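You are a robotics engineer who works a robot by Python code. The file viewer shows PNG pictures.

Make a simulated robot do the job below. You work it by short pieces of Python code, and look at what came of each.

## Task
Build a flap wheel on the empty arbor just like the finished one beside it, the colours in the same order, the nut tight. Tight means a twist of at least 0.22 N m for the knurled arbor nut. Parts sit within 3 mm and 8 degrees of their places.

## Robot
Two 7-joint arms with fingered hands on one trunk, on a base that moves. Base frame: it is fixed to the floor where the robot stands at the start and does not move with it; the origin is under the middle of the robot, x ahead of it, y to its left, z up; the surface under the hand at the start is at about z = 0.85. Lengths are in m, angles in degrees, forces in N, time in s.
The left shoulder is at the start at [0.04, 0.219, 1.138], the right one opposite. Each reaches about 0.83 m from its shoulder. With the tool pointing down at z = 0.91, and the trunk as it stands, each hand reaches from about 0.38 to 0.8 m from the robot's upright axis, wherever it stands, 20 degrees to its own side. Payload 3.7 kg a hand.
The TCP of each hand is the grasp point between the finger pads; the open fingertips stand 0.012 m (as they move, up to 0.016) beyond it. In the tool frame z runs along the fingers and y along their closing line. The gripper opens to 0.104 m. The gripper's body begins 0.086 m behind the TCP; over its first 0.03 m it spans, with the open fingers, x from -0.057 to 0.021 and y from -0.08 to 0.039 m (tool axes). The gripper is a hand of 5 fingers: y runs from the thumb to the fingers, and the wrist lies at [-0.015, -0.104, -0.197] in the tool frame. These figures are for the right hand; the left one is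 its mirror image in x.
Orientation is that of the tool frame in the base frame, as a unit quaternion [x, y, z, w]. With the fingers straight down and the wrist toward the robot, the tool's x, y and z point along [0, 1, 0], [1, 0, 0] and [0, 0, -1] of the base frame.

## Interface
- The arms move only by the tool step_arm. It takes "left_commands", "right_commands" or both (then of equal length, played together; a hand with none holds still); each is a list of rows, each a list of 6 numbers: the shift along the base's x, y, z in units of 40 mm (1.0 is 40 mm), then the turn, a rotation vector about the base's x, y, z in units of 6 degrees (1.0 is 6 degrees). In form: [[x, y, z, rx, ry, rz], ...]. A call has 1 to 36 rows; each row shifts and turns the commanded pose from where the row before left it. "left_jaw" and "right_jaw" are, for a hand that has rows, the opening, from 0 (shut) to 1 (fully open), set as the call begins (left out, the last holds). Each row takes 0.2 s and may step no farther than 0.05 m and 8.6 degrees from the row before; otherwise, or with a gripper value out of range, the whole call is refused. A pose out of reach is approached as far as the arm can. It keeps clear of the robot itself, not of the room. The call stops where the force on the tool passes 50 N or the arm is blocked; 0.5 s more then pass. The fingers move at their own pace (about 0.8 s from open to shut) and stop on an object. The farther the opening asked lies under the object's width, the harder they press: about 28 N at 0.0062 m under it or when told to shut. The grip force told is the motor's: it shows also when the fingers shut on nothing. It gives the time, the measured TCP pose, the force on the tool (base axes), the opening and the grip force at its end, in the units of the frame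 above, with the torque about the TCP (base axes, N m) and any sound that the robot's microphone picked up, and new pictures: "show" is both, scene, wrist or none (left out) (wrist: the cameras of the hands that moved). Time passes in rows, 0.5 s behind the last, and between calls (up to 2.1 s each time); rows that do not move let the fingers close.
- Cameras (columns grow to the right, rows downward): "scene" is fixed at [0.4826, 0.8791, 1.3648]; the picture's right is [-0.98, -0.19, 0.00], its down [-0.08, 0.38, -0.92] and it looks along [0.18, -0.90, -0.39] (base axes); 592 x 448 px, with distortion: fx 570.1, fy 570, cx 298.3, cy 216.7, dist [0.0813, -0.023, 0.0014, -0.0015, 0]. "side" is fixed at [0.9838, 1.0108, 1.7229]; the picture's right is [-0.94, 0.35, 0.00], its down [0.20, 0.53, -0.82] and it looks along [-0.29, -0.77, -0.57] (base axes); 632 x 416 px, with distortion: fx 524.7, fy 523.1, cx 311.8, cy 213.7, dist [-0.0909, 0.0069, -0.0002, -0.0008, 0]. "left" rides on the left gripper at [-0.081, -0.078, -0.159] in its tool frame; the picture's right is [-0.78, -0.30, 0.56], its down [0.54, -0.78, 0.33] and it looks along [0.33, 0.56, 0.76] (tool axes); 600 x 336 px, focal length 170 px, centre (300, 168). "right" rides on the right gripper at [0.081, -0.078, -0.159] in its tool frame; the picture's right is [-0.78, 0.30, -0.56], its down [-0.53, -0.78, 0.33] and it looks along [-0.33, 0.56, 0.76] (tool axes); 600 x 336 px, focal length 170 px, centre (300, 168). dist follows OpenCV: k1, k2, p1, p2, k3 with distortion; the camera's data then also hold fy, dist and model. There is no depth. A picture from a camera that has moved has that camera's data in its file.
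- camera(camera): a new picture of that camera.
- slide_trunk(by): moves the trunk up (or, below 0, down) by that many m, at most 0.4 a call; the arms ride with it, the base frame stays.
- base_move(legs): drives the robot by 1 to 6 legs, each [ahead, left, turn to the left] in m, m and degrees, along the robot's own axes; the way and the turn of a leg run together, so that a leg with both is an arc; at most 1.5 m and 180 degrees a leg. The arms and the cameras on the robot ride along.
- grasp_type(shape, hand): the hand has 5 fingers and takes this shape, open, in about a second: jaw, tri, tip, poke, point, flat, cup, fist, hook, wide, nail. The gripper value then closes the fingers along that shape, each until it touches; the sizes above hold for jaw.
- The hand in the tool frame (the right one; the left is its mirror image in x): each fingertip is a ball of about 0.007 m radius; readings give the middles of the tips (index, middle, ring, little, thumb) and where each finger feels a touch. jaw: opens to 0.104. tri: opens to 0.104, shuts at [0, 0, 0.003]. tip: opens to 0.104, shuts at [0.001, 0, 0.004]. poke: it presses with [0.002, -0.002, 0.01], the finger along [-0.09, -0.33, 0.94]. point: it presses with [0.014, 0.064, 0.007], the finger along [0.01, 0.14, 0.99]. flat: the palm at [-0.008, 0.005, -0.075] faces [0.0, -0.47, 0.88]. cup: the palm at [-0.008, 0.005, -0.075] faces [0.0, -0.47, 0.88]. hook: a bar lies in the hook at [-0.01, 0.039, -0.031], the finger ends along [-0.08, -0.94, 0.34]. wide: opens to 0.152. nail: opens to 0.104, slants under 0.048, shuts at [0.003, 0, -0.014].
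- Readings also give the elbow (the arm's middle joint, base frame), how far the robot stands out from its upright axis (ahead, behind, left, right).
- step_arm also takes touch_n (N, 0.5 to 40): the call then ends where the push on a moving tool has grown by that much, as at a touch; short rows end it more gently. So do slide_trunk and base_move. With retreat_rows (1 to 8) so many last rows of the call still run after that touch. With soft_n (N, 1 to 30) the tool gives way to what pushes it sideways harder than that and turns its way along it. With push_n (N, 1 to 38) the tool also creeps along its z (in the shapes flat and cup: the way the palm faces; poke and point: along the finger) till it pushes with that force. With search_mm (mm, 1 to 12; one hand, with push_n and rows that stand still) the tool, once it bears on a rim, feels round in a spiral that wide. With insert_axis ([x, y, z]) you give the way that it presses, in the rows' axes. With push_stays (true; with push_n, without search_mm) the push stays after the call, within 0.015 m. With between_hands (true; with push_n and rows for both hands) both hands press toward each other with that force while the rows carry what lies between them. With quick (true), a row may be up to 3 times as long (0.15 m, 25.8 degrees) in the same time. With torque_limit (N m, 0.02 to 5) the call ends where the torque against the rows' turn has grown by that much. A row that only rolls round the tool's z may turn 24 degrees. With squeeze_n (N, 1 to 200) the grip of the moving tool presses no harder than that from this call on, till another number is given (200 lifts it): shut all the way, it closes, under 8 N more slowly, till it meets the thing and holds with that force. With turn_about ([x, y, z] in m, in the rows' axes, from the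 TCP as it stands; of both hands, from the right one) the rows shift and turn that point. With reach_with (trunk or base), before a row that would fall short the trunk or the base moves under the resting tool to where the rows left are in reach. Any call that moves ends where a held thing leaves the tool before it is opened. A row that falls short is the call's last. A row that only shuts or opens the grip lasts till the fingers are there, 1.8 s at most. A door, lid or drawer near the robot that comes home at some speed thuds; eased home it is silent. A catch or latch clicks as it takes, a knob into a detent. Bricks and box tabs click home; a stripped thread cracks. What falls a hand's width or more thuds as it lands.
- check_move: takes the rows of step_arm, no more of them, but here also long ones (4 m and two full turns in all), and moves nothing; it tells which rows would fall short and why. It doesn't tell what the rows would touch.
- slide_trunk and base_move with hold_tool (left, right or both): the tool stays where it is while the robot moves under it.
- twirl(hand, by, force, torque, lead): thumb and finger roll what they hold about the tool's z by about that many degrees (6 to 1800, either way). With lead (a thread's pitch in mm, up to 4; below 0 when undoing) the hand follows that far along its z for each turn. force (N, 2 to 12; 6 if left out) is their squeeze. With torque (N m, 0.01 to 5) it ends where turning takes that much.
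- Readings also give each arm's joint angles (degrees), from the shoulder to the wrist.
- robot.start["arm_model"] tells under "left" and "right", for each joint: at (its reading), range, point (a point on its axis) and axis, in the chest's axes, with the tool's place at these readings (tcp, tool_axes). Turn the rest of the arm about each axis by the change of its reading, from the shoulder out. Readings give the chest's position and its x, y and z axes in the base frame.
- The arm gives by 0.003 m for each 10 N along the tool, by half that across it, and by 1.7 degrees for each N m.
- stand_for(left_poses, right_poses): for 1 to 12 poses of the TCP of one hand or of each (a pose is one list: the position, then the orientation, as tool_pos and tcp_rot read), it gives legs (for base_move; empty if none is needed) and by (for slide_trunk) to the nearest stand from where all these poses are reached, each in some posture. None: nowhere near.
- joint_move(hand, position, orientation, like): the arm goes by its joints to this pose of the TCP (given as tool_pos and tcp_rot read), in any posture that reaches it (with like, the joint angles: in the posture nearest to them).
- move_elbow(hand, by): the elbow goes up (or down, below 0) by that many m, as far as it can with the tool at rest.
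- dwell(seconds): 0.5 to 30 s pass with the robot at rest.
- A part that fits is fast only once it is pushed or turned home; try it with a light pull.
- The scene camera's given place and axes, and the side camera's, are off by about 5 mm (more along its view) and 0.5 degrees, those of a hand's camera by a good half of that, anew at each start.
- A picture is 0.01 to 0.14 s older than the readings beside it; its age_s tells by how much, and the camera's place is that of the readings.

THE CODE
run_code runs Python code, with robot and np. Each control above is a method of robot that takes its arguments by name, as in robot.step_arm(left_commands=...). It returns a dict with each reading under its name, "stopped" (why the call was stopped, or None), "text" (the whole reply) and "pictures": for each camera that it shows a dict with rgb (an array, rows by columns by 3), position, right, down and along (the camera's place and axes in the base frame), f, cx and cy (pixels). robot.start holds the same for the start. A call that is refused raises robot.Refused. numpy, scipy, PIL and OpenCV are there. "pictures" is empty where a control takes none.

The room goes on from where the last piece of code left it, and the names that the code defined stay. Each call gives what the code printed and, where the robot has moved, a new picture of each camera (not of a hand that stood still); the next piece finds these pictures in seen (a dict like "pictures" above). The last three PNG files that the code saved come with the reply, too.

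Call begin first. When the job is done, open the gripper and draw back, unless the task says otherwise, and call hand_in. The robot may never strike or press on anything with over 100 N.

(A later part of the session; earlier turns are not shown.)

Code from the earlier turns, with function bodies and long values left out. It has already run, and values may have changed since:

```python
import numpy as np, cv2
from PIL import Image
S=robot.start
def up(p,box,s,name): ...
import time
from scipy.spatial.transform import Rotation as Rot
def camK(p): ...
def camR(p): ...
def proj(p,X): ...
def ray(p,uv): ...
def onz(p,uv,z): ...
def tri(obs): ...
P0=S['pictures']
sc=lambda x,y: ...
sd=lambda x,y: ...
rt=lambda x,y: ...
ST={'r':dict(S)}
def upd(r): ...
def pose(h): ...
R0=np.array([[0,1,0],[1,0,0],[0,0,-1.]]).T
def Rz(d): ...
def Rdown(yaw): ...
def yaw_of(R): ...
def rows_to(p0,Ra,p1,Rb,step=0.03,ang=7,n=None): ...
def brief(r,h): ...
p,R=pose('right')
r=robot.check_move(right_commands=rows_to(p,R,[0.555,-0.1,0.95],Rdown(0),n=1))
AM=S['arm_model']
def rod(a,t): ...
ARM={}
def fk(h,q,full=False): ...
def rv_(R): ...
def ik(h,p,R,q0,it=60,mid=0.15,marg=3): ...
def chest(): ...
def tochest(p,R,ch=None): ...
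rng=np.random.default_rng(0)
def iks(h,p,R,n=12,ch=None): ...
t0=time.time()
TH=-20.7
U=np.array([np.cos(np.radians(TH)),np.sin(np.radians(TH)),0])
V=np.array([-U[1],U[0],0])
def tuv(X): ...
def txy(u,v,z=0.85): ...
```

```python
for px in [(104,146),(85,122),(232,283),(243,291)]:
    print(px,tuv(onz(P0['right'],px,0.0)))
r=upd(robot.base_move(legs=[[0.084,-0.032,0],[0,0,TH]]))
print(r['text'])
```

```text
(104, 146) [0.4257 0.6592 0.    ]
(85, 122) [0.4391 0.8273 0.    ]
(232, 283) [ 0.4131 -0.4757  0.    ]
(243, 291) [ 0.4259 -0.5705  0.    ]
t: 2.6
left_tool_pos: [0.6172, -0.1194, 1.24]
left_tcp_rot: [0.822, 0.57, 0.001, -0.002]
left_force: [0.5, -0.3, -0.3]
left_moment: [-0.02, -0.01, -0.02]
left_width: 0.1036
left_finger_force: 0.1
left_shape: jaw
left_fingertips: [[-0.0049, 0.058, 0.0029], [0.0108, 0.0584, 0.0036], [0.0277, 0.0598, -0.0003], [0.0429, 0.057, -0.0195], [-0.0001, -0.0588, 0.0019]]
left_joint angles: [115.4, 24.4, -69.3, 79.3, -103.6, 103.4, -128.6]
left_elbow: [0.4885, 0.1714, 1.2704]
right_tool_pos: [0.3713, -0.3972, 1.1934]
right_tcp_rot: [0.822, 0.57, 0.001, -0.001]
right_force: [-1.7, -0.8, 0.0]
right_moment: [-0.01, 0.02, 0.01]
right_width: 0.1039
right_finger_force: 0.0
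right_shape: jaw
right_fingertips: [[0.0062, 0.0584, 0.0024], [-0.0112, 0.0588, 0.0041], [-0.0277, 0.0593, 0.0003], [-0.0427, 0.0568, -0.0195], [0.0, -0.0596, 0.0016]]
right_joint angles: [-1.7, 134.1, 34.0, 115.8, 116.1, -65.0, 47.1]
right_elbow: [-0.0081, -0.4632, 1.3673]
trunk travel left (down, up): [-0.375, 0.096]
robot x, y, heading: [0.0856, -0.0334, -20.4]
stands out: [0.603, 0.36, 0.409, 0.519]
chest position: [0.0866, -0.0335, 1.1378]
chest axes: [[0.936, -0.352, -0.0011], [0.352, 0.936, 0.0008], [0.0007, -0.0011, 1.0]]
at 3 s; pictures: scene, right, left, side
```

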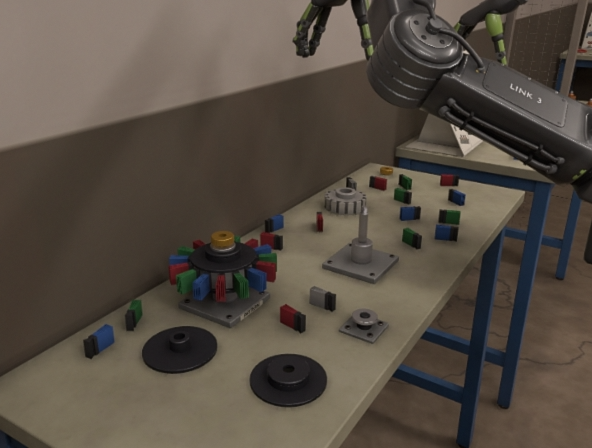

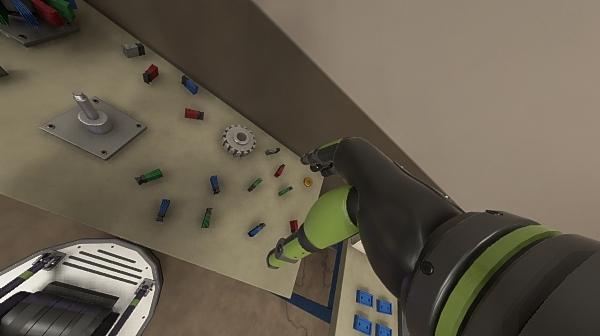

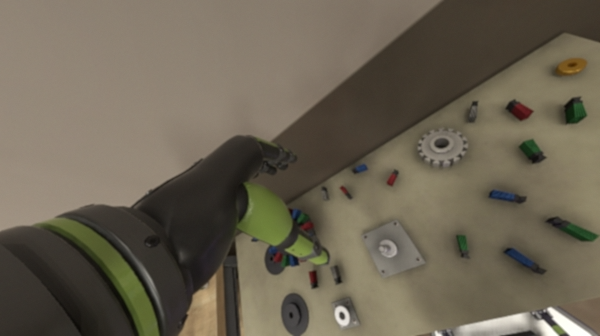

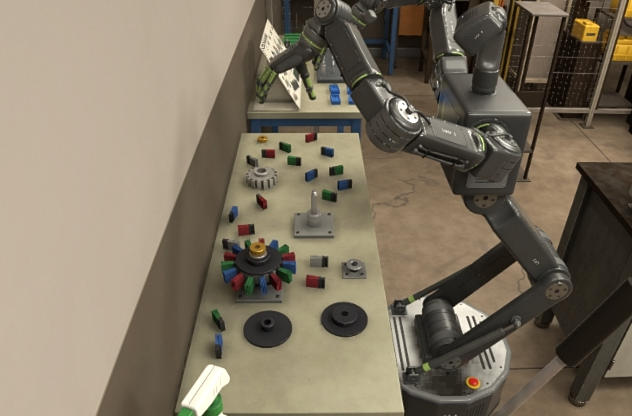

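```python
T=Rz(TH)   # table -> base
def cv_(p):
    q=dict(p)
    for k in('position','right','down','along'): q[k]=T.T@np.array(p[k],float)
    return q
def pose(h='right'):
    r=ST['r']; return T.T@np.array(r[h+'_tool_pos'],float),T.T@Rot.from_quat(r[h+'_tcp_rot']).as_matrix()
def chest():
    r=ST['r']; A=np.array(r['chest axes']).T; u_,s_,vt_=np.linalg.svd(A)
    return T.T@np.array(r['chest position']),T.T@u_@vt_
def force(h='right'): return T.T@np.array(ST['r'][h+'_force']),T.T@np.array(ST['r'][h+'_moment'])
def rows_to(p0,Ra,p1,Rb,step=0.03,ang=7,n=None):
    d=T@(np.array(p1)-p0); rv=T@Rot.from_matrix(Rb@Ra.T).as_rotvec(degrees=True)
    if n is None: n=max(1,int(np.ceil(np.linalg.norm(d)/step-1e-6)),int(np.ceil(np.linalg.norm(rv)/ang-1e-6)))
    return [list(map(float,np.r_[d/n/0.04,rv/n/6]))]*n
def brief(h='right'):
    r=ST['r'];p,R=pose(h);F,M=force(h)
    print(h[0],'t',r.get('t'),'p',p,'yaw %.1f'%yaw_of(R),'z',R[:,2].round(3),'F',F.round(1),'M',M.round(2),'w',r.get(h+'_width'),'gf',r.get(h+'_finger_force'),'q',np.round(r[h+'_joint angles']).astype(int).tolist(),'STOP' if r.get('stopped') else '',r.get('stopped') or '')
def jmove(h,p,R,like=None):
    kw=dict(hand=h,position=list(map(float,T@np.array(p))),orientation=list(map(float,Rot.from_matrix(T@R).as_quat())))
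    if like is not None: kw['like']=list(map(float,like))
    r=upd(robot.joint_move(**kw)); brief(h); return r
def fkw(h,q):
    c,A=chest(); p,R,pts,_=fk(h,q,True); return c+A@p,A@R,c+pts@A.T
def robot_uv():
    x,y,hd=ST['r']['robot x, y, heading']; return np.r_[(T.T@[x,y,0])[:2],hd-TH]
print(robot_uv())
q0=np.array(ST['r']['left_joint angles'])
qa=np.array([60,75,-60,70,-60,40,-60.]); qb=np.array([-12,15,0,35,0,0,0.]); qm=np.array([10,70,-20,45,-20,10,-20.])
for a,b in[(q0,qa),(qa,qm),(qm,qb)]:
    for s in np.linspace(0,1,5):
        p,R,pts=fkw('left',a+(b-a)*s); print(p,'elbow',pts[3],'wrist',pts[5])
    print()
q0=np.array(ST['r']['right_joint angles'])
o=iks('right',[0.52,-0.15,1.12],Rdown(20),20)
for m,q in o: print(int(m),q.round(0),fkw('right',q)[2][3])
```

```text
[ 0.0919 -0.001   0.3   ]
[0.6169 0.1079 1.2414] elbow [0.3955 0.3337 1.2722] wrist [0.5127 0.1225 1.4389]
[0.6659 0.1456 1.1664] elbow [0.3879 0.3961 1.1991] wrist [0.5854 0.2417 1.3516]
[0.706  0.2201 1.1045] elbow [0.3496 0.4499 1.1383] wrist [0.6078 0.3622 1.2468]
[0.7268 0.3444 1.0472] elbow [0.2895 0.4923 1.1021] wrist [0.5785 0.4763 1.1505]
[0.7046 0.5099 1.0007] elbow [0.2209 0.5214 1.0977] wrist [0.509  0.5766 1.0864]

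[0.7046 0.5099 1.0007] elbow [0.2209 0.5214 1.0977] wrist [0.509  0.5766 1.0864]
[0.7049 0.577  0.9782] elbow [0.2153 0.5197 1.078 ] wrist [0.4934 0.6073 1.0445]
[0.6805 0.6594 0.9419] elbow [0.2047 0.5181 1.0591] wrist [0.4658 0.639  1.0015]
[0.6247 0.7477 0.8951] elbow [0.189  0.5166 1.0421] wrist [0.425  0.6706 0.9603]
[0.5349 0.8306 0.8451] elbow [0.1688 0.5151 1.0285] wrist [0.371  0.7007 0.9246]

[0.5349 0.8306 0.8451] elbow [0.1688 0.5151 1.0285] wrist [0.371  0.7007 0.9246]
[0.5006 0.7656 0.6904] elbow [0.1639 0.4803 0.96  ] wrist [0.353  0.645  0.8076]
[0.4356 0.673  0.5481] elbow [0.1461 0.4311 0.9019] wrist [0.3128 0.5695 0.7039]
[0.3453 0.5518 0.4312] elbow [0.1189 0.3704 0.859 ] wrist [0.2545 0.4758 0.621 ]
[0.2387 0.4042 0.3518] elbow [0.0866 0.3014 0.8345] wrist [0.1844 0.3666 0.5655]

25 [109.  52. -75. 119.  87. -86.  49.] [ 0.3306 -0.4559  1.2109]
25 [109.  52. -75. 119.  87. -86.  49.] [ 0.3306 -0.4558  1.2109]
25 [108.  52. -75. 119.  87. -86.  49.] [ 0.3308 -0.4558  1.2105]
25 [106.  51. -72. 119.  86. -88.  49.] [ 0.335  -0.4542  1.2033]
24 [102.  50. -66. 119.  84. -91.  49.] [ 0.3429 -0.4506  1.19  ]
17 [ -41.  129.   68.  119.  -82.   66. -132.] [ 0.279  -0.4524  1.2958]
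15 [-33. 132.  59. 119. 101. -60.  47.] [ 0.2641 -0.4439  1.3196]
14 [-33. 132.  58. 119. 102. -59.  47.] [ 0.2626 -0.4429  1.3219]
14 [ -32.  132.   57.  119.  -78.   59. -133.] [ 0.2611 -0.4418  1.3244]
14 [-32. 132.  57. 119. 102. -59.  47.] [ 0.261  -0.4418  1.3244]
14 [ -32.  133.   57.  119.  -78.   58. -133.] [ 0.2603 -0.4412  1.3256]
at 3 s; pictures: none, as the robot has not moved
```

```python
p,R=pose('left')
Ra=Rdown(10)
Rb=Rot.from_euler('y',25,degrees=True).as_matrix()@Rdown(10)
w=[(p,R),(np.array([0.45,0.42,1.15]),Rdown(0)),(np.array([0.27,0.52,1.0]),Rdown(30)),(np.array([0.2,0.5,0.62]),Rdown(30))]
rows=[]
for a,b in zip(w[:-1],w[1:]): rows+=rows_to(*a,*b,step=0.04)
print(len(rows))
r=robot.check_move(left_commands=rows); print(r['text'])
for a in w[1:]:
    o=iks('left',*a,12)
    print([(int(m),q.round(0).tolist(),fkw('left',q)[2][3].round(2).tolist()) for m,q in o[:3]])
```

```text
27
left hand would fall short: row 19, 27 (row 19: joint 2 at its end (1 is at the shoulder); short by 0.02 m and 0.0 degrees; another posture of the arm reaches the last pose; with reach_with the robot looks for a place from which the rows are in reach)
left fingertips at the last pose, as now bent (base frame): [[0.42, 0.402, 0.618], [0.419, 0.419, 0.617], [0.417, 0.436, 0.621], [0.411, 0.45, 0.64], [0.304, 0.389, 0.619]]
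[(30, [34.0, 110.0, -5.0, 113.0, 106.0, -75.0, 21.0], [0.09, 0.52, 1.24]), (19, [-5.0, 91.0, 48.0, 113.0, 93.0, -96.0, 24.0], [0.15, 0.54, 1.16]), (19, [-7.0, 91.0, 50.0, 113.0, 93.0, -96.0, 24.0], [0.15, 0.54, 1.16])]
[(9, [131.0, 12.0, 86.0, 135.0, 98.0, 77.0, 55.0], [0.36, 0.31, 1.34]), (8, [-46.0, 42.0, 93.0, 135.0, 74.0, -102.0, 18.0], [-0.03, 0.45, 0.98]), (8, [-46.0, 42.0, 93.0, 135.0, 74.0, -102.0, 18.0], [-0.03, 0.45, 0.98])]
[(32, [-19.0, 87.0, -75.0, 105.0, 131.0, 51.0, -18.0], [0.12, 0.53, 1.1]), (10, [-55.0, 15.0, 36.0, 105.0, 45.0, -29.0, -5.0], [-0.11, 0.31, 0.95]), (10, [-13.0, -12.0, 82.0, 105.0, -139.0, 69.0, 123.0], [0.06, 0.17, 0.83])]
at 3 s; pictures: scene, side
```

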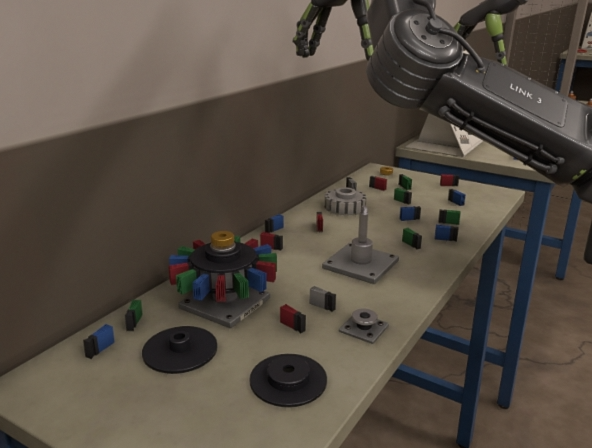

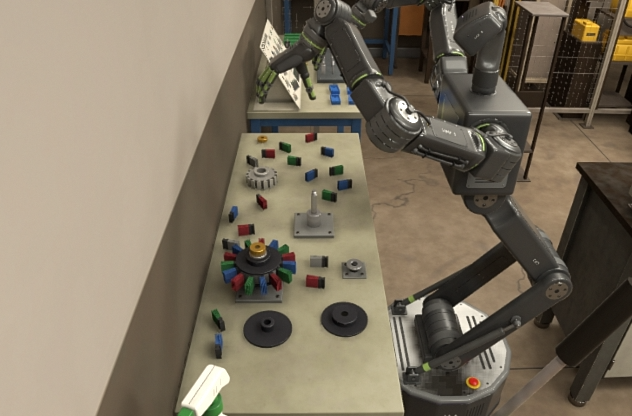

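```python
def arm(h,rows,jaw=None,**kw):
    k={h+'_commands':rows}
    if jaw is not None: k[h+'_jaw']=float(jaw)
    return upd(robot.step_arm(**k,**kw))
def go(p1,R1=None,h='right',step=0.03,ang=7,jaw=None,quiet=False,n=None,**kw):
    p,R=pose(h)
    if R1 is None: R1=R
    rows=rows_to(p,R,p1,R1,step,ang,n)
    while rows:
        r=arm(h,rows[:36],jaw,**kw); rows=rows[36:]
        if r['stopped']: break
    if not quiet or r['stopped']: brief(h)
    return r
r=go([0.47,0.40,1.15],Rdown(0),'left',step=0.04)
q0=np.array(ST['r']['left_joint angles'])
print(r['text'])
```

```text
l t 5.4 p [0.4663 0.4044 1.1519] yaw 0.0 z [-0.001 -0.002 -1.   ] F [-0.2 -0.6  0.3] M [0.03 0.01 0.  ] w 0.1036 gf 0.0 q [106, 85, -62, 113, -89, 97, -152]  
t: 5.4
left_tool_pos: [0.5792, 0.2135, 1.1519]
left_tcp_rot: [0.823, 0.569, -0.001, 0.0]
left_force: [-0.4, -0.5, 0.3]
left_moment: [0.03, 0.0, 0.0]
left_width: 0.1036
left_finger_force: 0.0
left_shape: jaw
left_fingertips: [[-0.0049, 0.058, 0.0029], [0.0108, 0.0584, 0.0036], [0.0277, 0.0598, -0.0003], [0.0429, 0.057, -0.0195], [-0.0001, -0.0588, 0.0019]]
left_joint angles: [105.8, 85.2, -61.5, 113.0, -88.7, 97.3, -152.5]
left_elbow: [0.3465, 0.4385, 1.1585]
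right_tool_pos: [0.372, -0.3948, 1.193]
right_tcp_rot: [0.822, 0.57, 0.0, 0.0]
right_force: [-0.5, -1.1, 0.0]
right_moment: [-0.01, 0.0, 0.04]
right_width: 0.1039
right_finger_force: 0.1
right_shape: jaw
right_fingertips: [[0.0062, 0.0584, 0.0024], [-0.0112, 0.0588, 0.0041], [-0.0277, 0.0593, 0.0003], [-0.0427, 0.0568, -0.0195], [0.0, -0.0596, 0.0016]]
right_joint angles: [-1.9, 134.2, 34.0, 115.8, 116.1, -64.9, 47.1]
right_elbow: [-0.0079, -0.4668, 1.3654]
left joints allow a turn about the tool's z of: [10.0, -40.0]
trunk travel left (down, up): [-0.375, 0.096]
robot x, y, heading: [0.0855, -0.0334, -20.4]
stands out: [0.472, 0.36, 0.6, 0.517]
chest position: [0.0863, -0.0307, 1.138]
chest axes: [[0.936, -0.3519, -0.0002], [0.3519, 0.936, -0.0009], [0.0004, 0.0007, 1.0]]
at 5 s; pictures: scene, left, side
```

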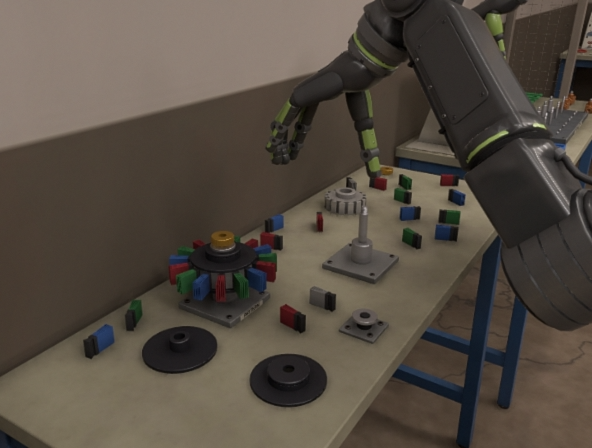

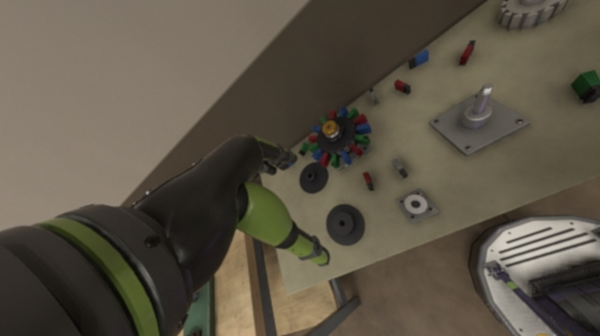

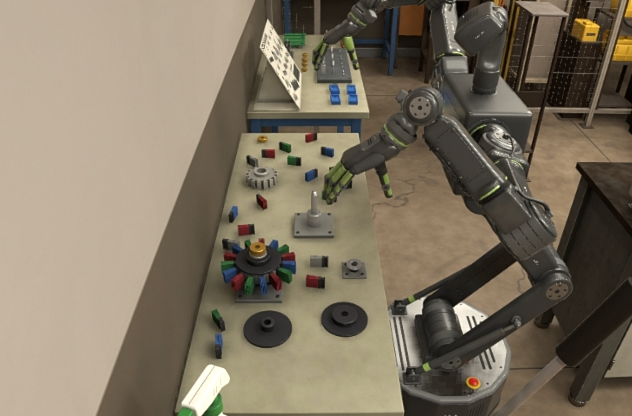

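```python
def clear_left(q):
    p,R,pts=fkw('left',q); c,A=chest()
    Ps=[p,p+R@[0,0.07,0],p+R@[0,-0.07,0],p+R@[0,0,-0.1],p+R@[-0.08,-0.08,-0.16],pts[5],(pts[5]+pts[3])/2,pts[3]]
    d=9
    for i,x in enumerate(Ps):
        rad=0.02 if i<3 else 0.07
        d=min(d,max(0.389-x[0],x[2]-1.0)-rad, max(0.82-x[1],x[2]-1.5)-rad, max(x[0]+0.38,x[2]-0.95)-rad, 0.83-x[0]-rad)
        y=x-c
        d=min(d,max(y[1]-0.17,y[0]-0.16)-rad+0.03, max(np.hypot(y[0],y[1])-0.28,x[2]-0.32)-rad)
    return d
qg=np.array([-22,14,10,50,-70,0,-70.])
print(fkw('left',qg)[0],clear_left(qg),clear_left(q0))
best=None
rg=ARM['left']['rng']
def cost(via):
    W=[q0,*via,qg]; return min(clear_left(a+(b-a)*s) for a,b in zip(W[:-1],W[1:]) for s in np.linspace(0,1,7)[1:])
via=np.array([[40,70,20,125,-89,80,-120],[-30,40,50,100,-80,60,-90.]]); bc=cost(via)
for k in range(700):
    v2=np.clip(via+rng.normal(0,12,(2,7))*(rng.random((2,7))<0.4),rg[:,0]+12,rg[:,1]-12); c=cost(v2)
    if c>bc: via,bc=v2,c
    if bc>0.06: break
print(k,bc,via.round(0))
W=[q0,*via,qg]
for a,b in zip(W[:-1],W[1:]):
    for s in np.linspace(0,1,4)[1:]:
        q=a+(b-a)*s; p,R,pts=fkw('left',q); print(p,pts[3],round(clear_left(q),3))
```

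```text
[0.2737 0.48   0.4281] 0.08060319483028529 0.11426401964209049
265 0.07240056955285264 [[ 105.   91.   98.  120.  -55.  103. -153.]
 [ -48.   12.   99.   92. -108.   98. -137.]]
[0.3109 0.3786 1.3721] [0.1417 0.5385 1.1619] 0.117
[0.0663 0.3532 1.3847] [0.1167 0.5392 1.149 ] 0.11
[-0.0704  0.3198  1.2205] [0.1056 0.5386 1.1283] 0.093
[0.1105 0.4746 1.3495] [0.2229 0.517  1.0663] 0.096
[0.3045 0.6018 1.1173] [0.138  0.4338 0.9015] 0.09
[0.0259 0.5888 0.8157] [-0.1016  0.3066  0.9372] 0.095
[0.1782 0.5992 0.6792] [-0.0598  0.3091  0.8982] 0.08
[0.2708 0.5525 0.5422] [-0.0138  0.3068  0.8675] 0.087
[0.2737 0.48   0.4281] [0.033  0.3013 0.846 ] 0.081
at 5 s; pictures: none, as the robot has not moved
```

```python
def cost2(via):
    W=[q0,*via]; qs=[q0]+[a+(b-a)*s for a,b in zip(W[:-1],W[1:]) for s in np.linspace(0,1,6)[1:]]
    cl=min(clear_left(q) for q in qs); ps=np.array([fkw('left',q)[0] for q in qs])
    return np.linalg.norm(np.diff(ps,axis=0),axis=1).sum()+0.001*np.abs(np.diff(np.array(W),axis=0)).sum()+40*max(0,0.06-cl),cl
via=np.array([[70,95,-30,125,-89,97,-150],[-20,70,-20,115,-89,60,-150.],qg]); bc=cost2(via)
for k in range(2500):
    d=rng.normal(0,rng.choice([3,12]),(3,7))*(rng.random((3,7))<0.3); d[2,:4]=0
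    v2=np.clip(via+d,rg[:,0]+12,rg[:,1]-12); c=cost2(v2)
    if c[0]<bc[0]: via,bc=v2,c
print(bc,via.round(0))
W=[q0,*via]
for a,b in zip(W[:-1],W[1:]):
    for s in np.linspace(0,1,4)[1:]:
        q=a+(b-a)*s; p,R,pts=fkw('left',q); print(p,pts[3],pts[5],round(clear_left(q),3))
```

```text
(np.float64(2.556807649977253), np.float64(0.053023498376249326)) [[ 138.  135.  -31.  132.  -32.  103. -153.]
 [ -52.  107.  -56.  132.  -31.  103. -138.]
 [ -22.   14.   10.   50. -100.   62.  -68.]]
[0.3492 0.4047 1.2116] [0.079  0.5354 1.1267] [0.208  0.4549 1.3777] 0.143
[0.235  0.3782 1.218 ] [0.0093 0.5067 1.0648] [0.0664 0.449  1.3468] 0.135
[0.1494 0.3272 1.1822] [-0.0279  0.4527  0.9869] [-0.0365  0.4082  1.2769] 0.094
[0.1915 0.3153 1.1221] [-0.0355  0.4868  1.198 ] [0.2272 0.4254 1.3136] 0.109
[0.1328 0.2996 1.059 ] [0.1167 0.5131 1.2649] [0.3166 0.4269 1.068 ] -0.001
[0.0449 0.2817 1.1038] [0.1956 0.5304 1.176 ] [0.0898 0.4133 0.9285] 0.093
[0.0323 0.257  0.8265] [0.0825 0.5265 1.061 ] [0.1647 0.4346 0.7947] 0.088
[0.1863 0.2655 0.5952] [0.0255 0.4425 0.9345] [0.2056 0.4604 0.7034] 0.051
[0.2243 0.2458 0.433 ] [0.033  0.3013 0.846 ] [0.1556 0.3861 0.5932] 0.053
at 5 s; pictures: none, as the robot has not moved
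```

```python
p,R=pose('left')
for ya in (50,80):
    w=[(p,R),(np.array([0.33,0.6,1.12]),Rdown(ya-15)),(np.array([0.22,0.65,1.0]),Rdown(ya)),(np.array([0.2,0.62,0.7]),Rdown(ya)),(np.array([0.17,0.5,0.48]),Rdown(ya))]
    rows=[]
    for a,b in zip(w[:-1],w[1:]): rows+=rows_to(*a,*b,step=0.04,ang=8)
    r=robot.check_move(left_commands=rows); print(len(rows),r['text'])
```

```text
27 left hand would fall short: row 22, 23, 24, 25, 26, 27 (row 22: joint 2, 3 at its end (1 is at the shoulder); short by 0.008 m and 0.0 degrees; another posture of the arm reaches the last pose; with reach_with the robot looks for a place from which the rows are in reach)
left fingertips at the last pose, as now bent (base frame): [[0.39, 0.427, 0.476], [0.383, 0.442, 0.475], [0.375, 0.458, 0.479], [0.365, 0.469, 0.498], [0.285, 0.375, 0.477]]
29 left hand would fall short: row 23, 24, 25, 26, 27, 28, 29 (row 23: joint 2, 5 at its end (1 is at the shoulder); short by 0.026 m and 0.0 degrees; another posture of the arm reaches the last pose; with reach_with the robot looks for a place from which the rows are in reach)
left fingertips at the last pose, as now bent (base frame): [[0.371, 0.451, 0.477], [0.357, 0.46, 0.476], [0.343, 0.47, 0.48], [0.328, 0.475, 0.498], [0.306, 0.353, 0.477]]
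at 5 s; pictures: scene, side
```

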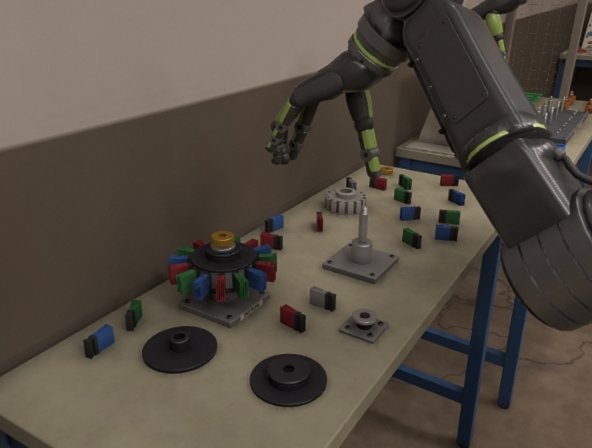

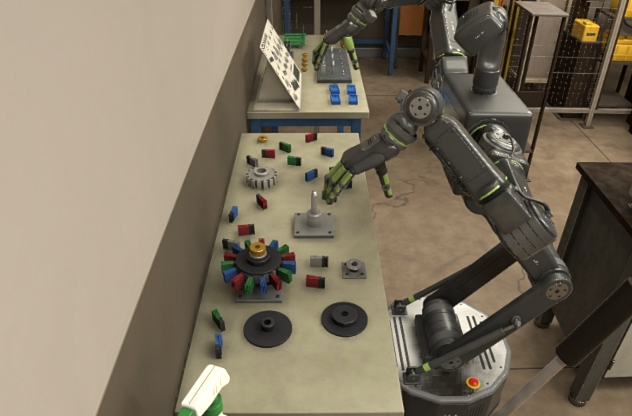

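```python
ya=50
p,R=pose('left')
w=[(p,R),(np.array([0.33,0.6,1.12]),Rdown(ya-15)),(np.array([0.22,0.65,1.0]),Rdown(ya)),(np.array([0.16,0.62,0.74]),Rdown(ya))]
rows=[]
for a,b in zip(w[:-1],w[1:]): rows+=rows_to(*a,*b,step=0.04,ang=8)
r=robot.check_move(left_commands=rows); print(len(rows),r['text'])
if 'short' not in r['text']:
    r=arm('left',rows); brief('left'); print(T.T@r['left_elbow'],r['stands out'])
```

```text
19 every row is in reach
left fingertips at the last pose, as now bent (base frame): [[0.424, 0.542, 0.736], [0.417, 0.557, 0.735], [0.409, 0.573, 0.739], [0.399, 0.584, 0.758], [0.319, 0.49, 0.737]]
l t 11.4 p [0.162  0.6166 0.7426] yaw 49.8 z [ 0.002  0.002 -1.   ] F [0.3 0.9 1.3] M [-0.02  0.    0.04] w 0.1036 gf 0.0 q [92, 144, -130, 110, -142, 23, -129]  
[-0.1141  0.4197  1.1144] [0.47, 0.361, 0.698, 0.517]
at 11 s; pictures: scene, left, side
```

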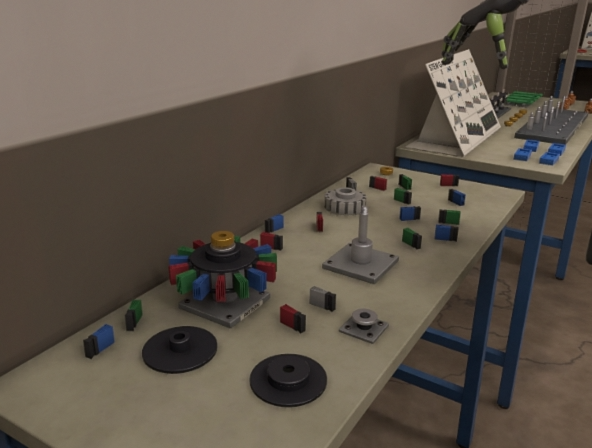

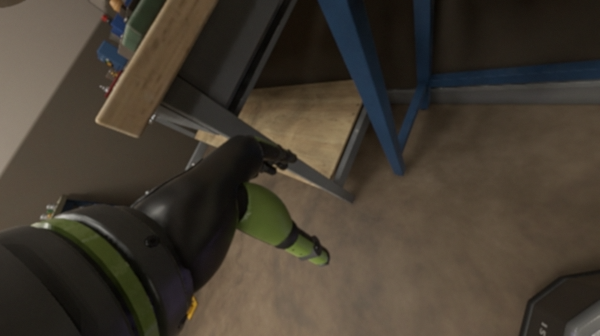

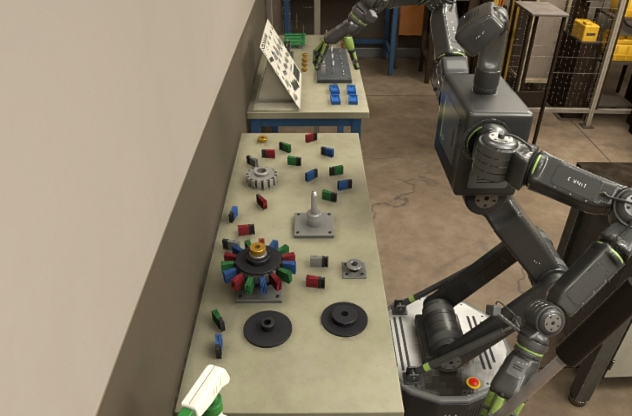

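```python
q0=np.array(ST['r']['left_joint angles'])
qg=np.array([-20,12,0,42,-120,10,-120.])
for via in ([[0,120,-55,105,-140,23,-129],[-25,70,-45,80,-135,20,-125]],[[10,110,-65,100,-140,23,-129],[-15,60,-50,70,-135,20,-125]]):
    W=[q0,*np.array(via,float),qg]
    for a,b in zip(W[:-1],W[1:]):
        for s in np.linspace(0,1,5)[1:]:
            q=a+(b-a)*s; p,R,pts=fkw('left',q); print(p,pts[3],pts[5],round(clear_left(q),3))
    print()
```

```text
[0.1495 0.7029 0.84  ] [-0.0831  0.4484  1.2083] [0.0971 0.5945 1.0285] 0.05
[0.2058 0.7373 0.9047] [-0.0153  0.4712  1.2719] [0.1616 0.6108 1.0838] 0.026
[0.2865 0.7257 0.9081] [0.0654 0.4899 1.2955] [0.2409 0.6011 1.0882] 0.004
[0.3487 0.6802 0.8572] [0.1386 0.5048 1.281 ] [0.3044 0.5737 1.0489] -0.058
[0.3331 0.6535 0.7617] [0.1481 0.5291 1.215 ] [0.3008 0.575  0.9687] -0.048
[0.2965 0.6156 0.6701] [0.1427 0.539  1.1458] [0.2792 0.5656 0.8874] -0.018
[0.2398 0.5666 0.5875] [0.1224 0.5341 1.0791] [0.2393 0.5447 0.8101] 0.033
[0.1654 0.5066 0.5188] [0.0892 0.5147 1.02  ] [0.1824 0.5118 0.7418] 0.098
[0.224  0.4628 0.4731] [0.0672 0.4764 0.9568] [0.1968 0.4876 0.6937] 0.051
[0.2561 0.4255 0.4361] [0.0518 0.4235 0.9035] [0.1931 0.4569 0.6485] 0.031
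[0.2557 0.3814 0.3986] [0.0432 0.3592 0.8631] [0.171  0.4096 0.6038] 0.044
[0.2244 0.3116 0.3604] [0.0413 0.287  0.8381] [0.1349 0.3349 0.5641] 0.038

[0.1619 0.697  0.8207] [-0.0769  0.4576  1.1952] [0.1066 0.5954 1.0122] 0.056
[0.217  0.7283 0.863 ] [-0.0102  0.4873  1.2436] [0.1698 0.6142 1.0495] 0.035
[0.2844 0.7172 0.8503] [0.0618 0.5101 1.2529] [0.2387 0.6085 1.0404] 0.007
[0.3276 0.6768 0.7938] [0.1197 0.526  1.228 ] [0.2868 0.5871 0.9946] -0.039
[0.3272 0.6437 0.7057] [0.1354 0.5385 1.1611] [0.2936 0.579  0.9172] -0.042
[0.305  0.599  0.6188] [0.1364 0.5361 1.0916] [0.282  0.5599 0.8379] -0.024
[0.2608 0.5437 0.5385] [0.1226 0.5192 1.0252] [0.2513 0.5297 0.7616] 0.016
[0.1957 0.478  0.47  ] [0.0959 0.4884 0.9671] [0.2019 0.4884 0.6934] 0.069
[0.2459 0.4271 0.4386] [0.0815 0.4489 0.9195] [0.214  0.4582 0.6579] 0.029
[0.2704 0.389  0.4138] [0.067  0.4008 0.8815] [0.2067 0.4275 0.6248] 0.016
[0.2636 0.3552 0.3882] [0.0533 0.3462 0.8541] [0.1795 0.3893 0.5927] 0.035
[0.2244 0.3116 0.3604] [0.0413 0.287  0.8381] [0.1349 0.3349 0.5641] 0.038
at 11 s; pictures: none, as the robot has not moved
```

```python
qg=np.array([-28,15,0,42,-120,10,-120.])
def cost3(via,n=7):
    W=[q0,*via,qg]; qs=[a+(b-a)*s for a,b in zip(W[:-1],W[1:]) for s in np.linspace(0,1,n)[1:]]
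    cl=min(clear_left(q) for q in qs)
    return 0.001*np.abs(np.diff(np.array(W),axis=0)).sum()+40*max(0,0.075-cl),cl
via=np.array([[45,95,-125,95,-140,23,-129],[-30,70,-55,80,-135,20,-125.]]); bc=cost3(via)
for k in range(900):
    d=rng.normal(0,rng.choice([3,10]),(2,7))*(rng.random((2,7))<0.3)
    v2=np.clip(via+d,rg[:,0]+8,rg[:,1]-8); c=cost3(v2)
    if c[0]<bc[0]: via,bc=v2,c
print(bc,cost3(via,30),via.round(0))
W=[q0,*via,qg]
for a,b in zip(W[:-1],W[1:]):
    for s in np.linspace(0,1,5)[1:]:
        q=a+(b-a)*s; p,R,pts=fkw('left',q); print(p,pts[3],pts[5],round(clear_left(q),3))
```

```text
(np.float64(1.5988483078493871), np.float64(0.04732129230376532)) (np.float64(1.5988483078493871), np.float64(0.04732129230376532)) [[  45.   95. -125.   89. -139.   23. -129.]
 [ -24.   67.  -60.   80. -134.   17. -125.]]
[0.1438 0.6463 0.7357] [-0.0705  0.4692  1.1567] [0.1005 0.577  0.944 ] 0.107
[0.1351 0.6617 0.7187] [-0.009   0.5058  1.1764] [0.1271 0.5939 0.9318] 0.099
[0.1249 0.6613 0.6872] [0.0554 0.5294 1.1692] [0.1506 0.5963 0.8997] 0.105
[0.1035 0.6426 0.6426] [0.1114 0.5391 1.1363] [0.1609 0.5825 0.8503] 0.128
[0.1282 0.6093 0.6061] [0.1359 0.538  1.1067] [0.1828 0.5627 0.818 ] 0.124
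[0.1259 0.5546 0.5615] [0.1395 0.5316 1.0676] [0.1811 0.5319 0.7771] 0.126
[0.0968 0.4941 0.5232] [0.1198 0.5208 1.0298] [0.1548 0.4993 0.7392] 0.153
[0.0465 0.4439 0.4999] [0.0794 0.5062 1.0038] [0.1065 0.4735 0.7134] 0.16
[0.1268 0.4059 0.4496] [0.0567 0.4691 0.9506] [0.1358 0.4508 0.6686] 0.11
[0.1729 0.3877 0.4167] [0.0356 0.4214 0.9075] [0.1398 0.4325 0.6334] 0.091
[0.1707 0.3765 0.388 ] [0.0172 0.3652 0.8759] [0.113  0.4083 0.6018] 0.083
[0.118  0.3478 0.3595] [0.0024 0.3032 0.8565] [0.0582 0.3627 0.5746] 0.047
at 11 s; pictures: none, as the robot has not moved
```

```python
qe=np.array([-27,22,-8,48,-122,12,-121.])
for q in [*via,(via[1]+qe)/2,qe]:
    p,R,_=fkw('left',q); r=jmove('left',p,R,q)
print(r['stands out'],T.T@r['left_elbow'])
q0=np.array(ST['r']['right_joint angles'])
o=iks('right',[0.55,-0.2,1.12],Rdown(25),20)
for m,q in o: print(int(m),q.round(0),fkw('right',q)[2][3])
qt=[q for m,q in o if q[4]>0 and q[5]<0 and q[1]<90][0]
for s in np.linspace(0,1,7):
    p,R,pts=fkw('right',q0+(qt-q0)*s); print(p,pts[3],R[:,2])
```

```text
l t 13.8 p [0.1036 0.6423 0.644 ] yaw 24.2 z [-0.683  0.201 -0.702] F [-0.6  0.3 -0.5] M [0.01 0.04 0.01] w 0.1036 gf 0.0 q [49, 94, -129, 88, -140, 22, -128]  
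l t 16.8 p [0.0485 0.4427 0.5062] yaw 23.7 z [-0.672 -0.233 -0.703] F [ 0.1 -0.4 -0.9] M [0.01 0.   0.02] w 0.1036 gf 0.0 q [-23, 68, -62, 80, -133, 16, -124]  
l t 18.1 p [0.1691 0.3891 0.4309] yaw 49.0 z [-0.232 -0.528 -0.817] F [-0.5  1.  -0.2] M [-0.   -0.04 -0.01] w 0.1036 gf 0.2 q [-24, 46, -37, 63, -127, 13, -121]  
l t 20.1 p [0.164  0.3616 0.3832] yaw 87.5 z [ 0.231 -0.576 -0.784] F [-0.1  0.3 -0.5] M [0.03 0.01 0.  ] w 0.1036 gf 0.0 q [-27, 24, -12, 49, -122, 10, -117]  
[0.47, 0.358, 0.447, 0.519] [0.0181 0.3431 0.8722]
32 [109.  58. -79. 112.  91. -79.  31.] [ 0.3035 -0.4786  1.2061]
32 [108.  58. -78. 112.  90. -80.  31.] [ 0.3044 -0.4784  1.2045]
30 [100.  57. -68. 112.  88. -85.  31.] [ 0.3156 -0.4746  1.1839]
28 [ 96.  56. -63. 112.  86. -87.  31.] [ 0.3209 -0.472   1.1743]
23 [ 105.   58.  -74.  112.  -91.   82. -149.] [ 0.309  -0.4771  1.196 ]
23 [ 104.   58.  -74.  112.  -91.   82. -149.] [ 0.3092 -0.4771  1.1956]
23 [ 104.   57.  -73.  112.  -91.   82. -149.] [ 0.31   -0.4768  1.1941]
19 [-32. 128.  50. 112. 108. -55.  27.] [ 0.2496 -0.4606  1.3128]
[ 0.4852 -0.2392  1.1961] [ 0.1543 -0.4403  1.3708] [ 0.0022 -0.0001 -1.    ]
[ 0.4746 -0.3356  1.2038] [ 0.1005 -0.4882  1.311 ] [ 0.0902  0.1317 -0.9872]
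[ 0.4707 -0.3812  1.1748] [ 0.0891 -0.5209  1.2369] [ 0.1214  0.2779 -0.9529]
[ 0.4877 -0.3714  1.1376] [ 0.1207 -0.5363  1.1734] [ 0.0892  0.3854 -0.9184]
[ 0.5154 -0.32    1.1151] [ 0.1822 -0.5335  1.1421] [ 0.0161  0.3947 -0.9187]
[ 0.5375 -0.2531  1.1114] [ 0.2512 -0.5136  1.1539] [-0.035   0.2657 -0.9634]
[ 0.55 -0.2   1.12] [ 0.3035 -0.4786  1.2061] [-0. -0. -1.]
at 20 s; pictures: scene, left, side
```

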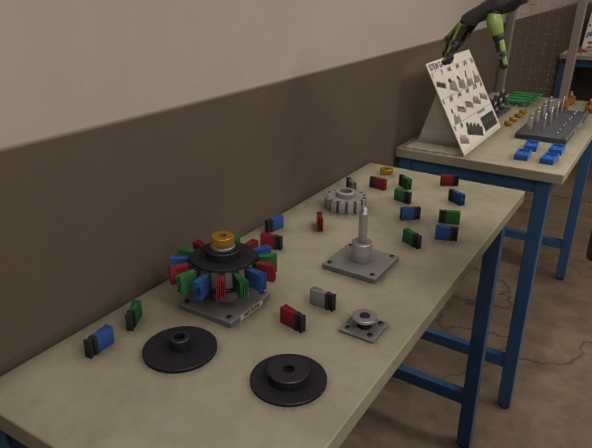

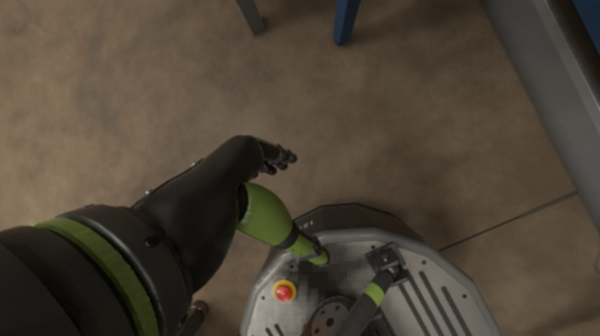

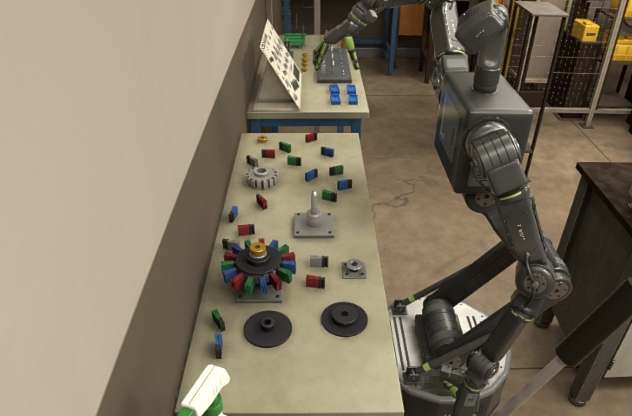

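```python
jmove('right',[0.55,-0.2,1.12],Rdown(25),qt)
r=upd(robot.slide_trunk(by=0.06)); brief()
PIC={}
def snap(name=None,cam='right'):
    r=robot.camera(camera=cam); 
    if 'right_tool_pos' in r: upd(r)
    p=cv_(r['pictures'][cam]); p['tp'],p['tR']=pose('right'); p['cam']=cam
    if name: PIC[name]=p
    return p
r=upd(robot.grasp_type(shape='tip',hand='right')); print(r['text'])
go([0.66,-0.22,1.0],Rdown(20))
r=robot.camera(camera='right'); print(r.keys(),r['text'])
p=snap('s1'); up(p,(0,0,600,336),2.5,'a.png'); print(p['position'],p['tR'].T@(p['position']-p['tp']))
```

```text
r t 24.3 p [ 0.5501 -0.1997  1.1188] yaw 24.8 z [ 0.  0. -1.] F [-0.8  0.  -0.3] M [ 0.01 -0.01  0.03] w 0.1039 gf 0.2 q [106, 58, -75, 112, 90, -81, 32]  
r t 25.6 p [ 0.5499 -0.2006  1.1789] yaw 24.8 z [-0.001  0.003 -1.   ] F [-0.3  0.4  0.4] M [ 0.04 -0.01  0.02] w 0.1039 gf 0.1 q [106, 58, -76, 112, 90, -81, 32]  
t: 26.5
left_tool_pos: [0.2805, 0.2809, 0.4438]
left_tcp_rot: [0.148, 0.933, -0.323, 0.057]
left_force: [-0.6, 0.2, -0.3]
left_moment: [-0.03, -0.04, -0.02]
left_width: 0.1036
left_finger_force: 0.1
left_shape: jaw
left_fingertips: [[-0.0049, 0.058, 0.0029], [0.0108, 0.0584, 0.0036], [0.0277, 0.0598, -0.0003], [0.0429, 0.057, -0.0195], [-0.0001, -0.0588, 0.0019]]
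left_joint angles: [-27.1, 22.9, -9.9, 48.3, -121.7, 11.2, -119.3]
left_elbow: [0.1359, 0.3143, 0.9329]
right_tool_pos: [0.4438, -0.382, 1.1801]
right_tcp_rot: [0.682, 0.732, 0.001, 0.0]
right_force: [0.8, 0.6, -0.1]
right_moment: [0.03, 0.01, -0.01]
right_width: 0.1033
right_finger_force: 0.0
right_shape: tip
right_fingertips: [[0.0001, 0.0581, 0.0034], [-0.0082, -0.0032, -0.0454], [-0.025, -0.0065, -0.052], [-0.0371, -0.0088, -0.0566], [0.0, -0.0596, 0.0016]]
right_joint angles: [106.3, 58.2, -75.5, 112.2, 89.8, -81.0, 32.0]
right_elbow: [0.1188, -0.5555, 1.2597]
trunk travel left (down, up): [-0.44, 0.032]
robot x, y, heading: [0.0855, -0.0334, -20.4]
stands out: [0.521, 0.316, 0.447, 0.55]
chest position: [0.0866, -0.0332, 1.2019]
chest axes: [[0.936, -0.3519, 0.0], [0.3519, 0.936, 0.0001], [0.0, -0.0001, 1.0]]
r t 29.3 p [ 0.6588 -0.2192  1.002 ] yaw 20.3 z [-0.003 -0.001 -1.   ] F [-1.4 -0.1 -1.3] M [-0.02 -0.01 -0.03] w 0.1041 gf 0.0 q [86, 52, -85, 96, 71, -59, 28]  
dict_keys(['stopped', 'text', 'taken', 'pictures']) taken
[ 0.558  -0.1695  1.1597] [ 0.0816 -0.0777 -0.1575]
at 29 s; pictures: scene, right, left, side, a.png
```

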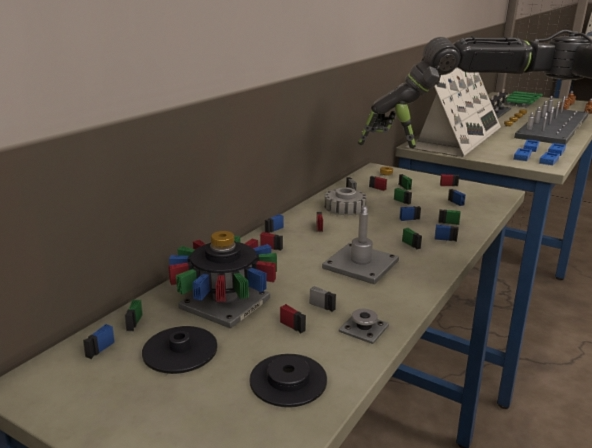

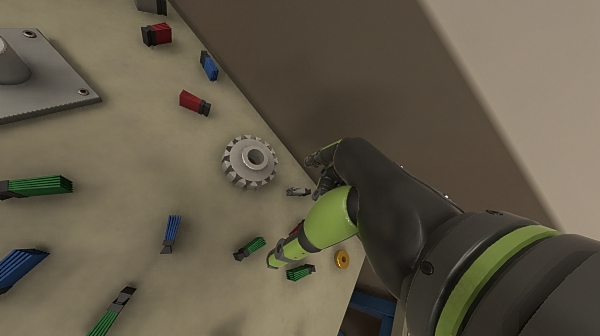

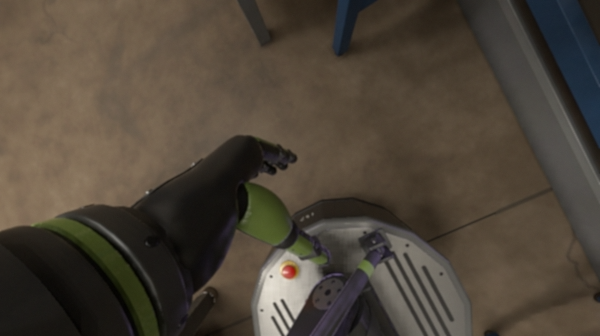

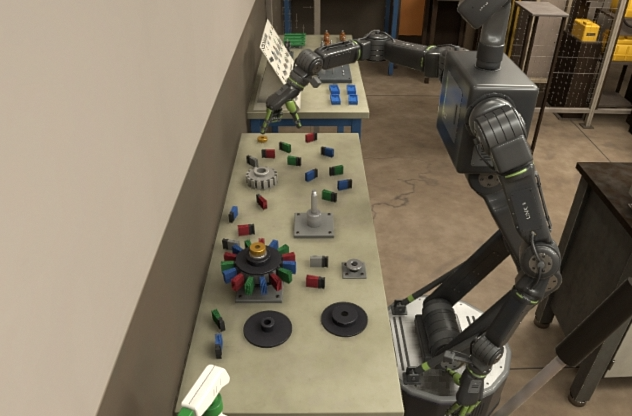

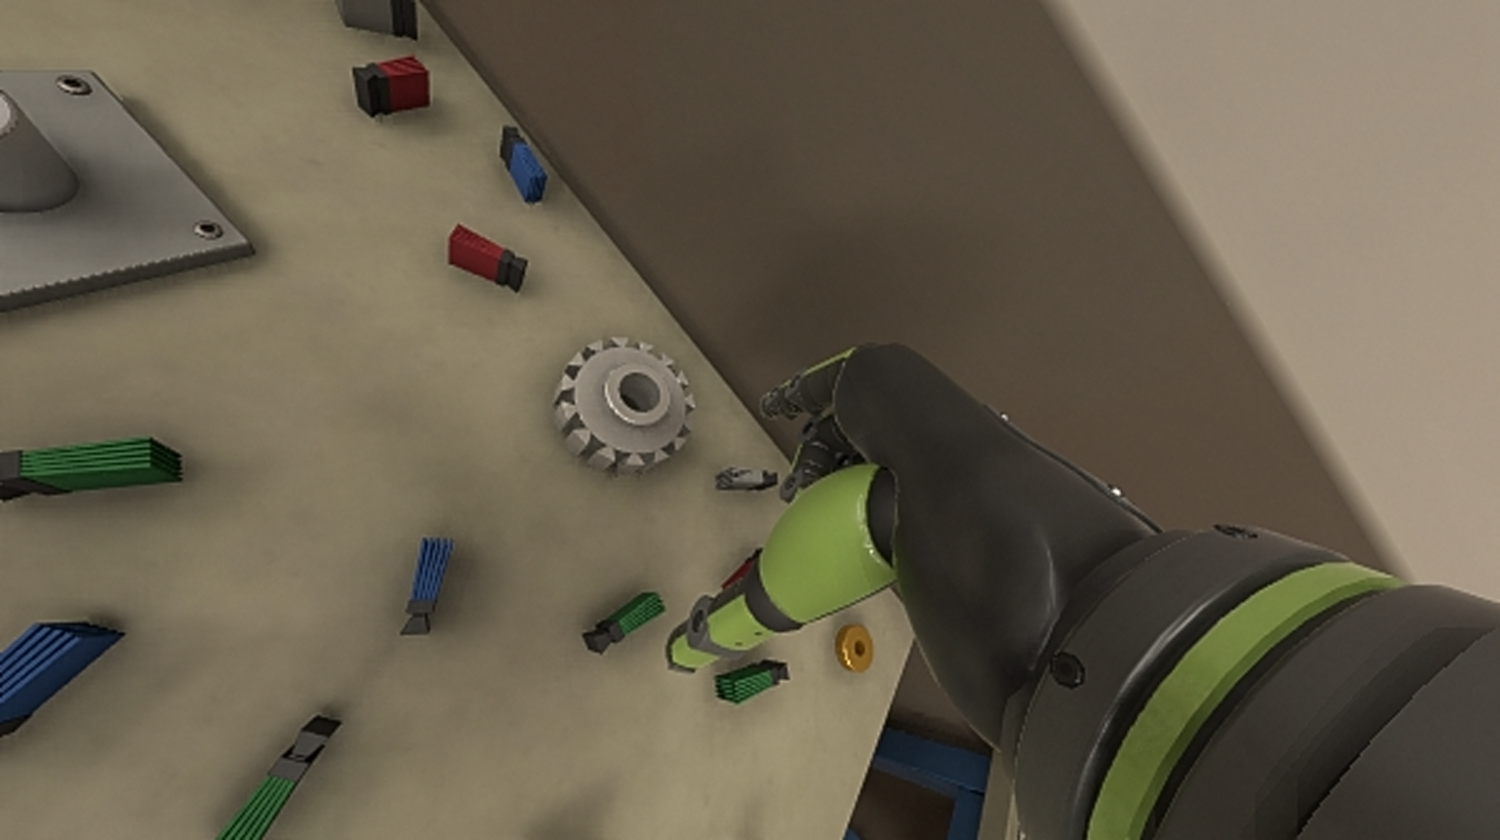

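```python
def settle(s=0.5):
    return upd(robot.dwell(seconds=s))
def ortho(p,c,z,size,res=0.0005,interp=cv2.INTER_CUBIC):
    # image up = +u, image right = -v
    su,sv=(size,size) if np.isscalar(size) else size
    nu,nv=int(su/res),int(sv/res)
    ii,jj=np.mgrid[0:nu,0:nv]
    X=np.c_[(c[0]+(nu/2-.5-ii)*res).ravel(),(c[1]+(nv/2-.5-jj)*res).ravel(),np.full(nu*nv,z)]
    uv=proj(p,X).astype(np.float32)
    uv[((X-p['position'])@p['along'])<0.01]=-100
    return cv2.remap(p['rgb'],uv[:,0].reshape(nu,nv),uv[:,1].reshape(nu,nv),interp)
def grid(im,c,res,step):
    im=im.copy(); nu,nv=im.shape[:2]
    for u in np.arange(np.ceil((c[0]-nu/2*res)/step)*step,c[0]+nu/2*res,step):
        i=int(round(nu/2-.5-(u-c[0])/res)); cv2.line(im,(0,i),(12,i),(255,255,0),1); cv2.putText(im,'%.3f'%u,(14,i+4),0,0.4,(255,255,0),1)
        for v in np.arange(np.ceil((c[1]-nv/2*res)/step)*step,c[1]+nv/2*res,step):
            j=int(round(nv/2-.5-(v-c[1])/res)); cv2.circle(im,(j,i),1,(255,255,0),-1)
    for v in np.arange(np.ceil((c[1]-nv/2*res)/step)*step,c[1]+nv/2*res,step):
        j=int(round(nv/2-.5-(v-c[1])/res)); cv2.line(im,(j,0),(j,12),(255,255,0),1); cv2.putText(im,'%.3f'%v,(j-18,24),0,0.4,(255,255,0),1)
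    return im
def save(im,name): Image.fromarray(np.clip(im,0,255).astype(np.uint8)).save(name)
def gam(im,g=0.7): return (255*(im/255.)**g).astype(np.uint8)
def view(name,p,R,**kw):
    r=go(p,R,quiet=True,**kw); settle(); q=snap(name); brief(); return q
p=view('s2',[0.62,-0.30,0.945],Rdown(-30))
print(p['tR'].T@(p['position']-p['tp']))
up(p,(0,0,600,336),2.5,'a.png')
p=view('s3',[0.60,-0.42,0.96],Rdown(0))
print(p['tR'].T@(p['position']-p['tp']))
up(p,(0,0,600,336),2.5,'b.png')
save(grid(gam(ortho(PIC['s2'],(0.718,-0.14),0.885,0.12,0.00012)),(0.718,-0.14),0.00012,0.01),'c.png')
```

```text
r t 31.9 p [ 0.6199 -0.3003  0.9445] yaw -30.1 z [ 0.002  0.001 -1.   ] F [ 0.2 -0.9 -0.4] M [ 0.   -0.01 -0.02] w 0.1041 gf 0.1 q [79, 57, -88, 107, 46, -80, 85]  
[ 0.0807 -0.0777 -0.159 ]
r t 34.3 p [ 0.5996 -0.4205  0.9592] yaw 0.1 z [-0.001 -0.004 -1.   ] F [-0.7 -0.2 -0.2] M [-0.01 -0.    0.03] w 0.1041 gf 0.0 q [80, 78, -86, 100, 70, -50, 29]  
[ 0.0798 -0.0794 -0.1587]
at 34 s; pictures: scene, right, side, a.png, b.png, c.png
```

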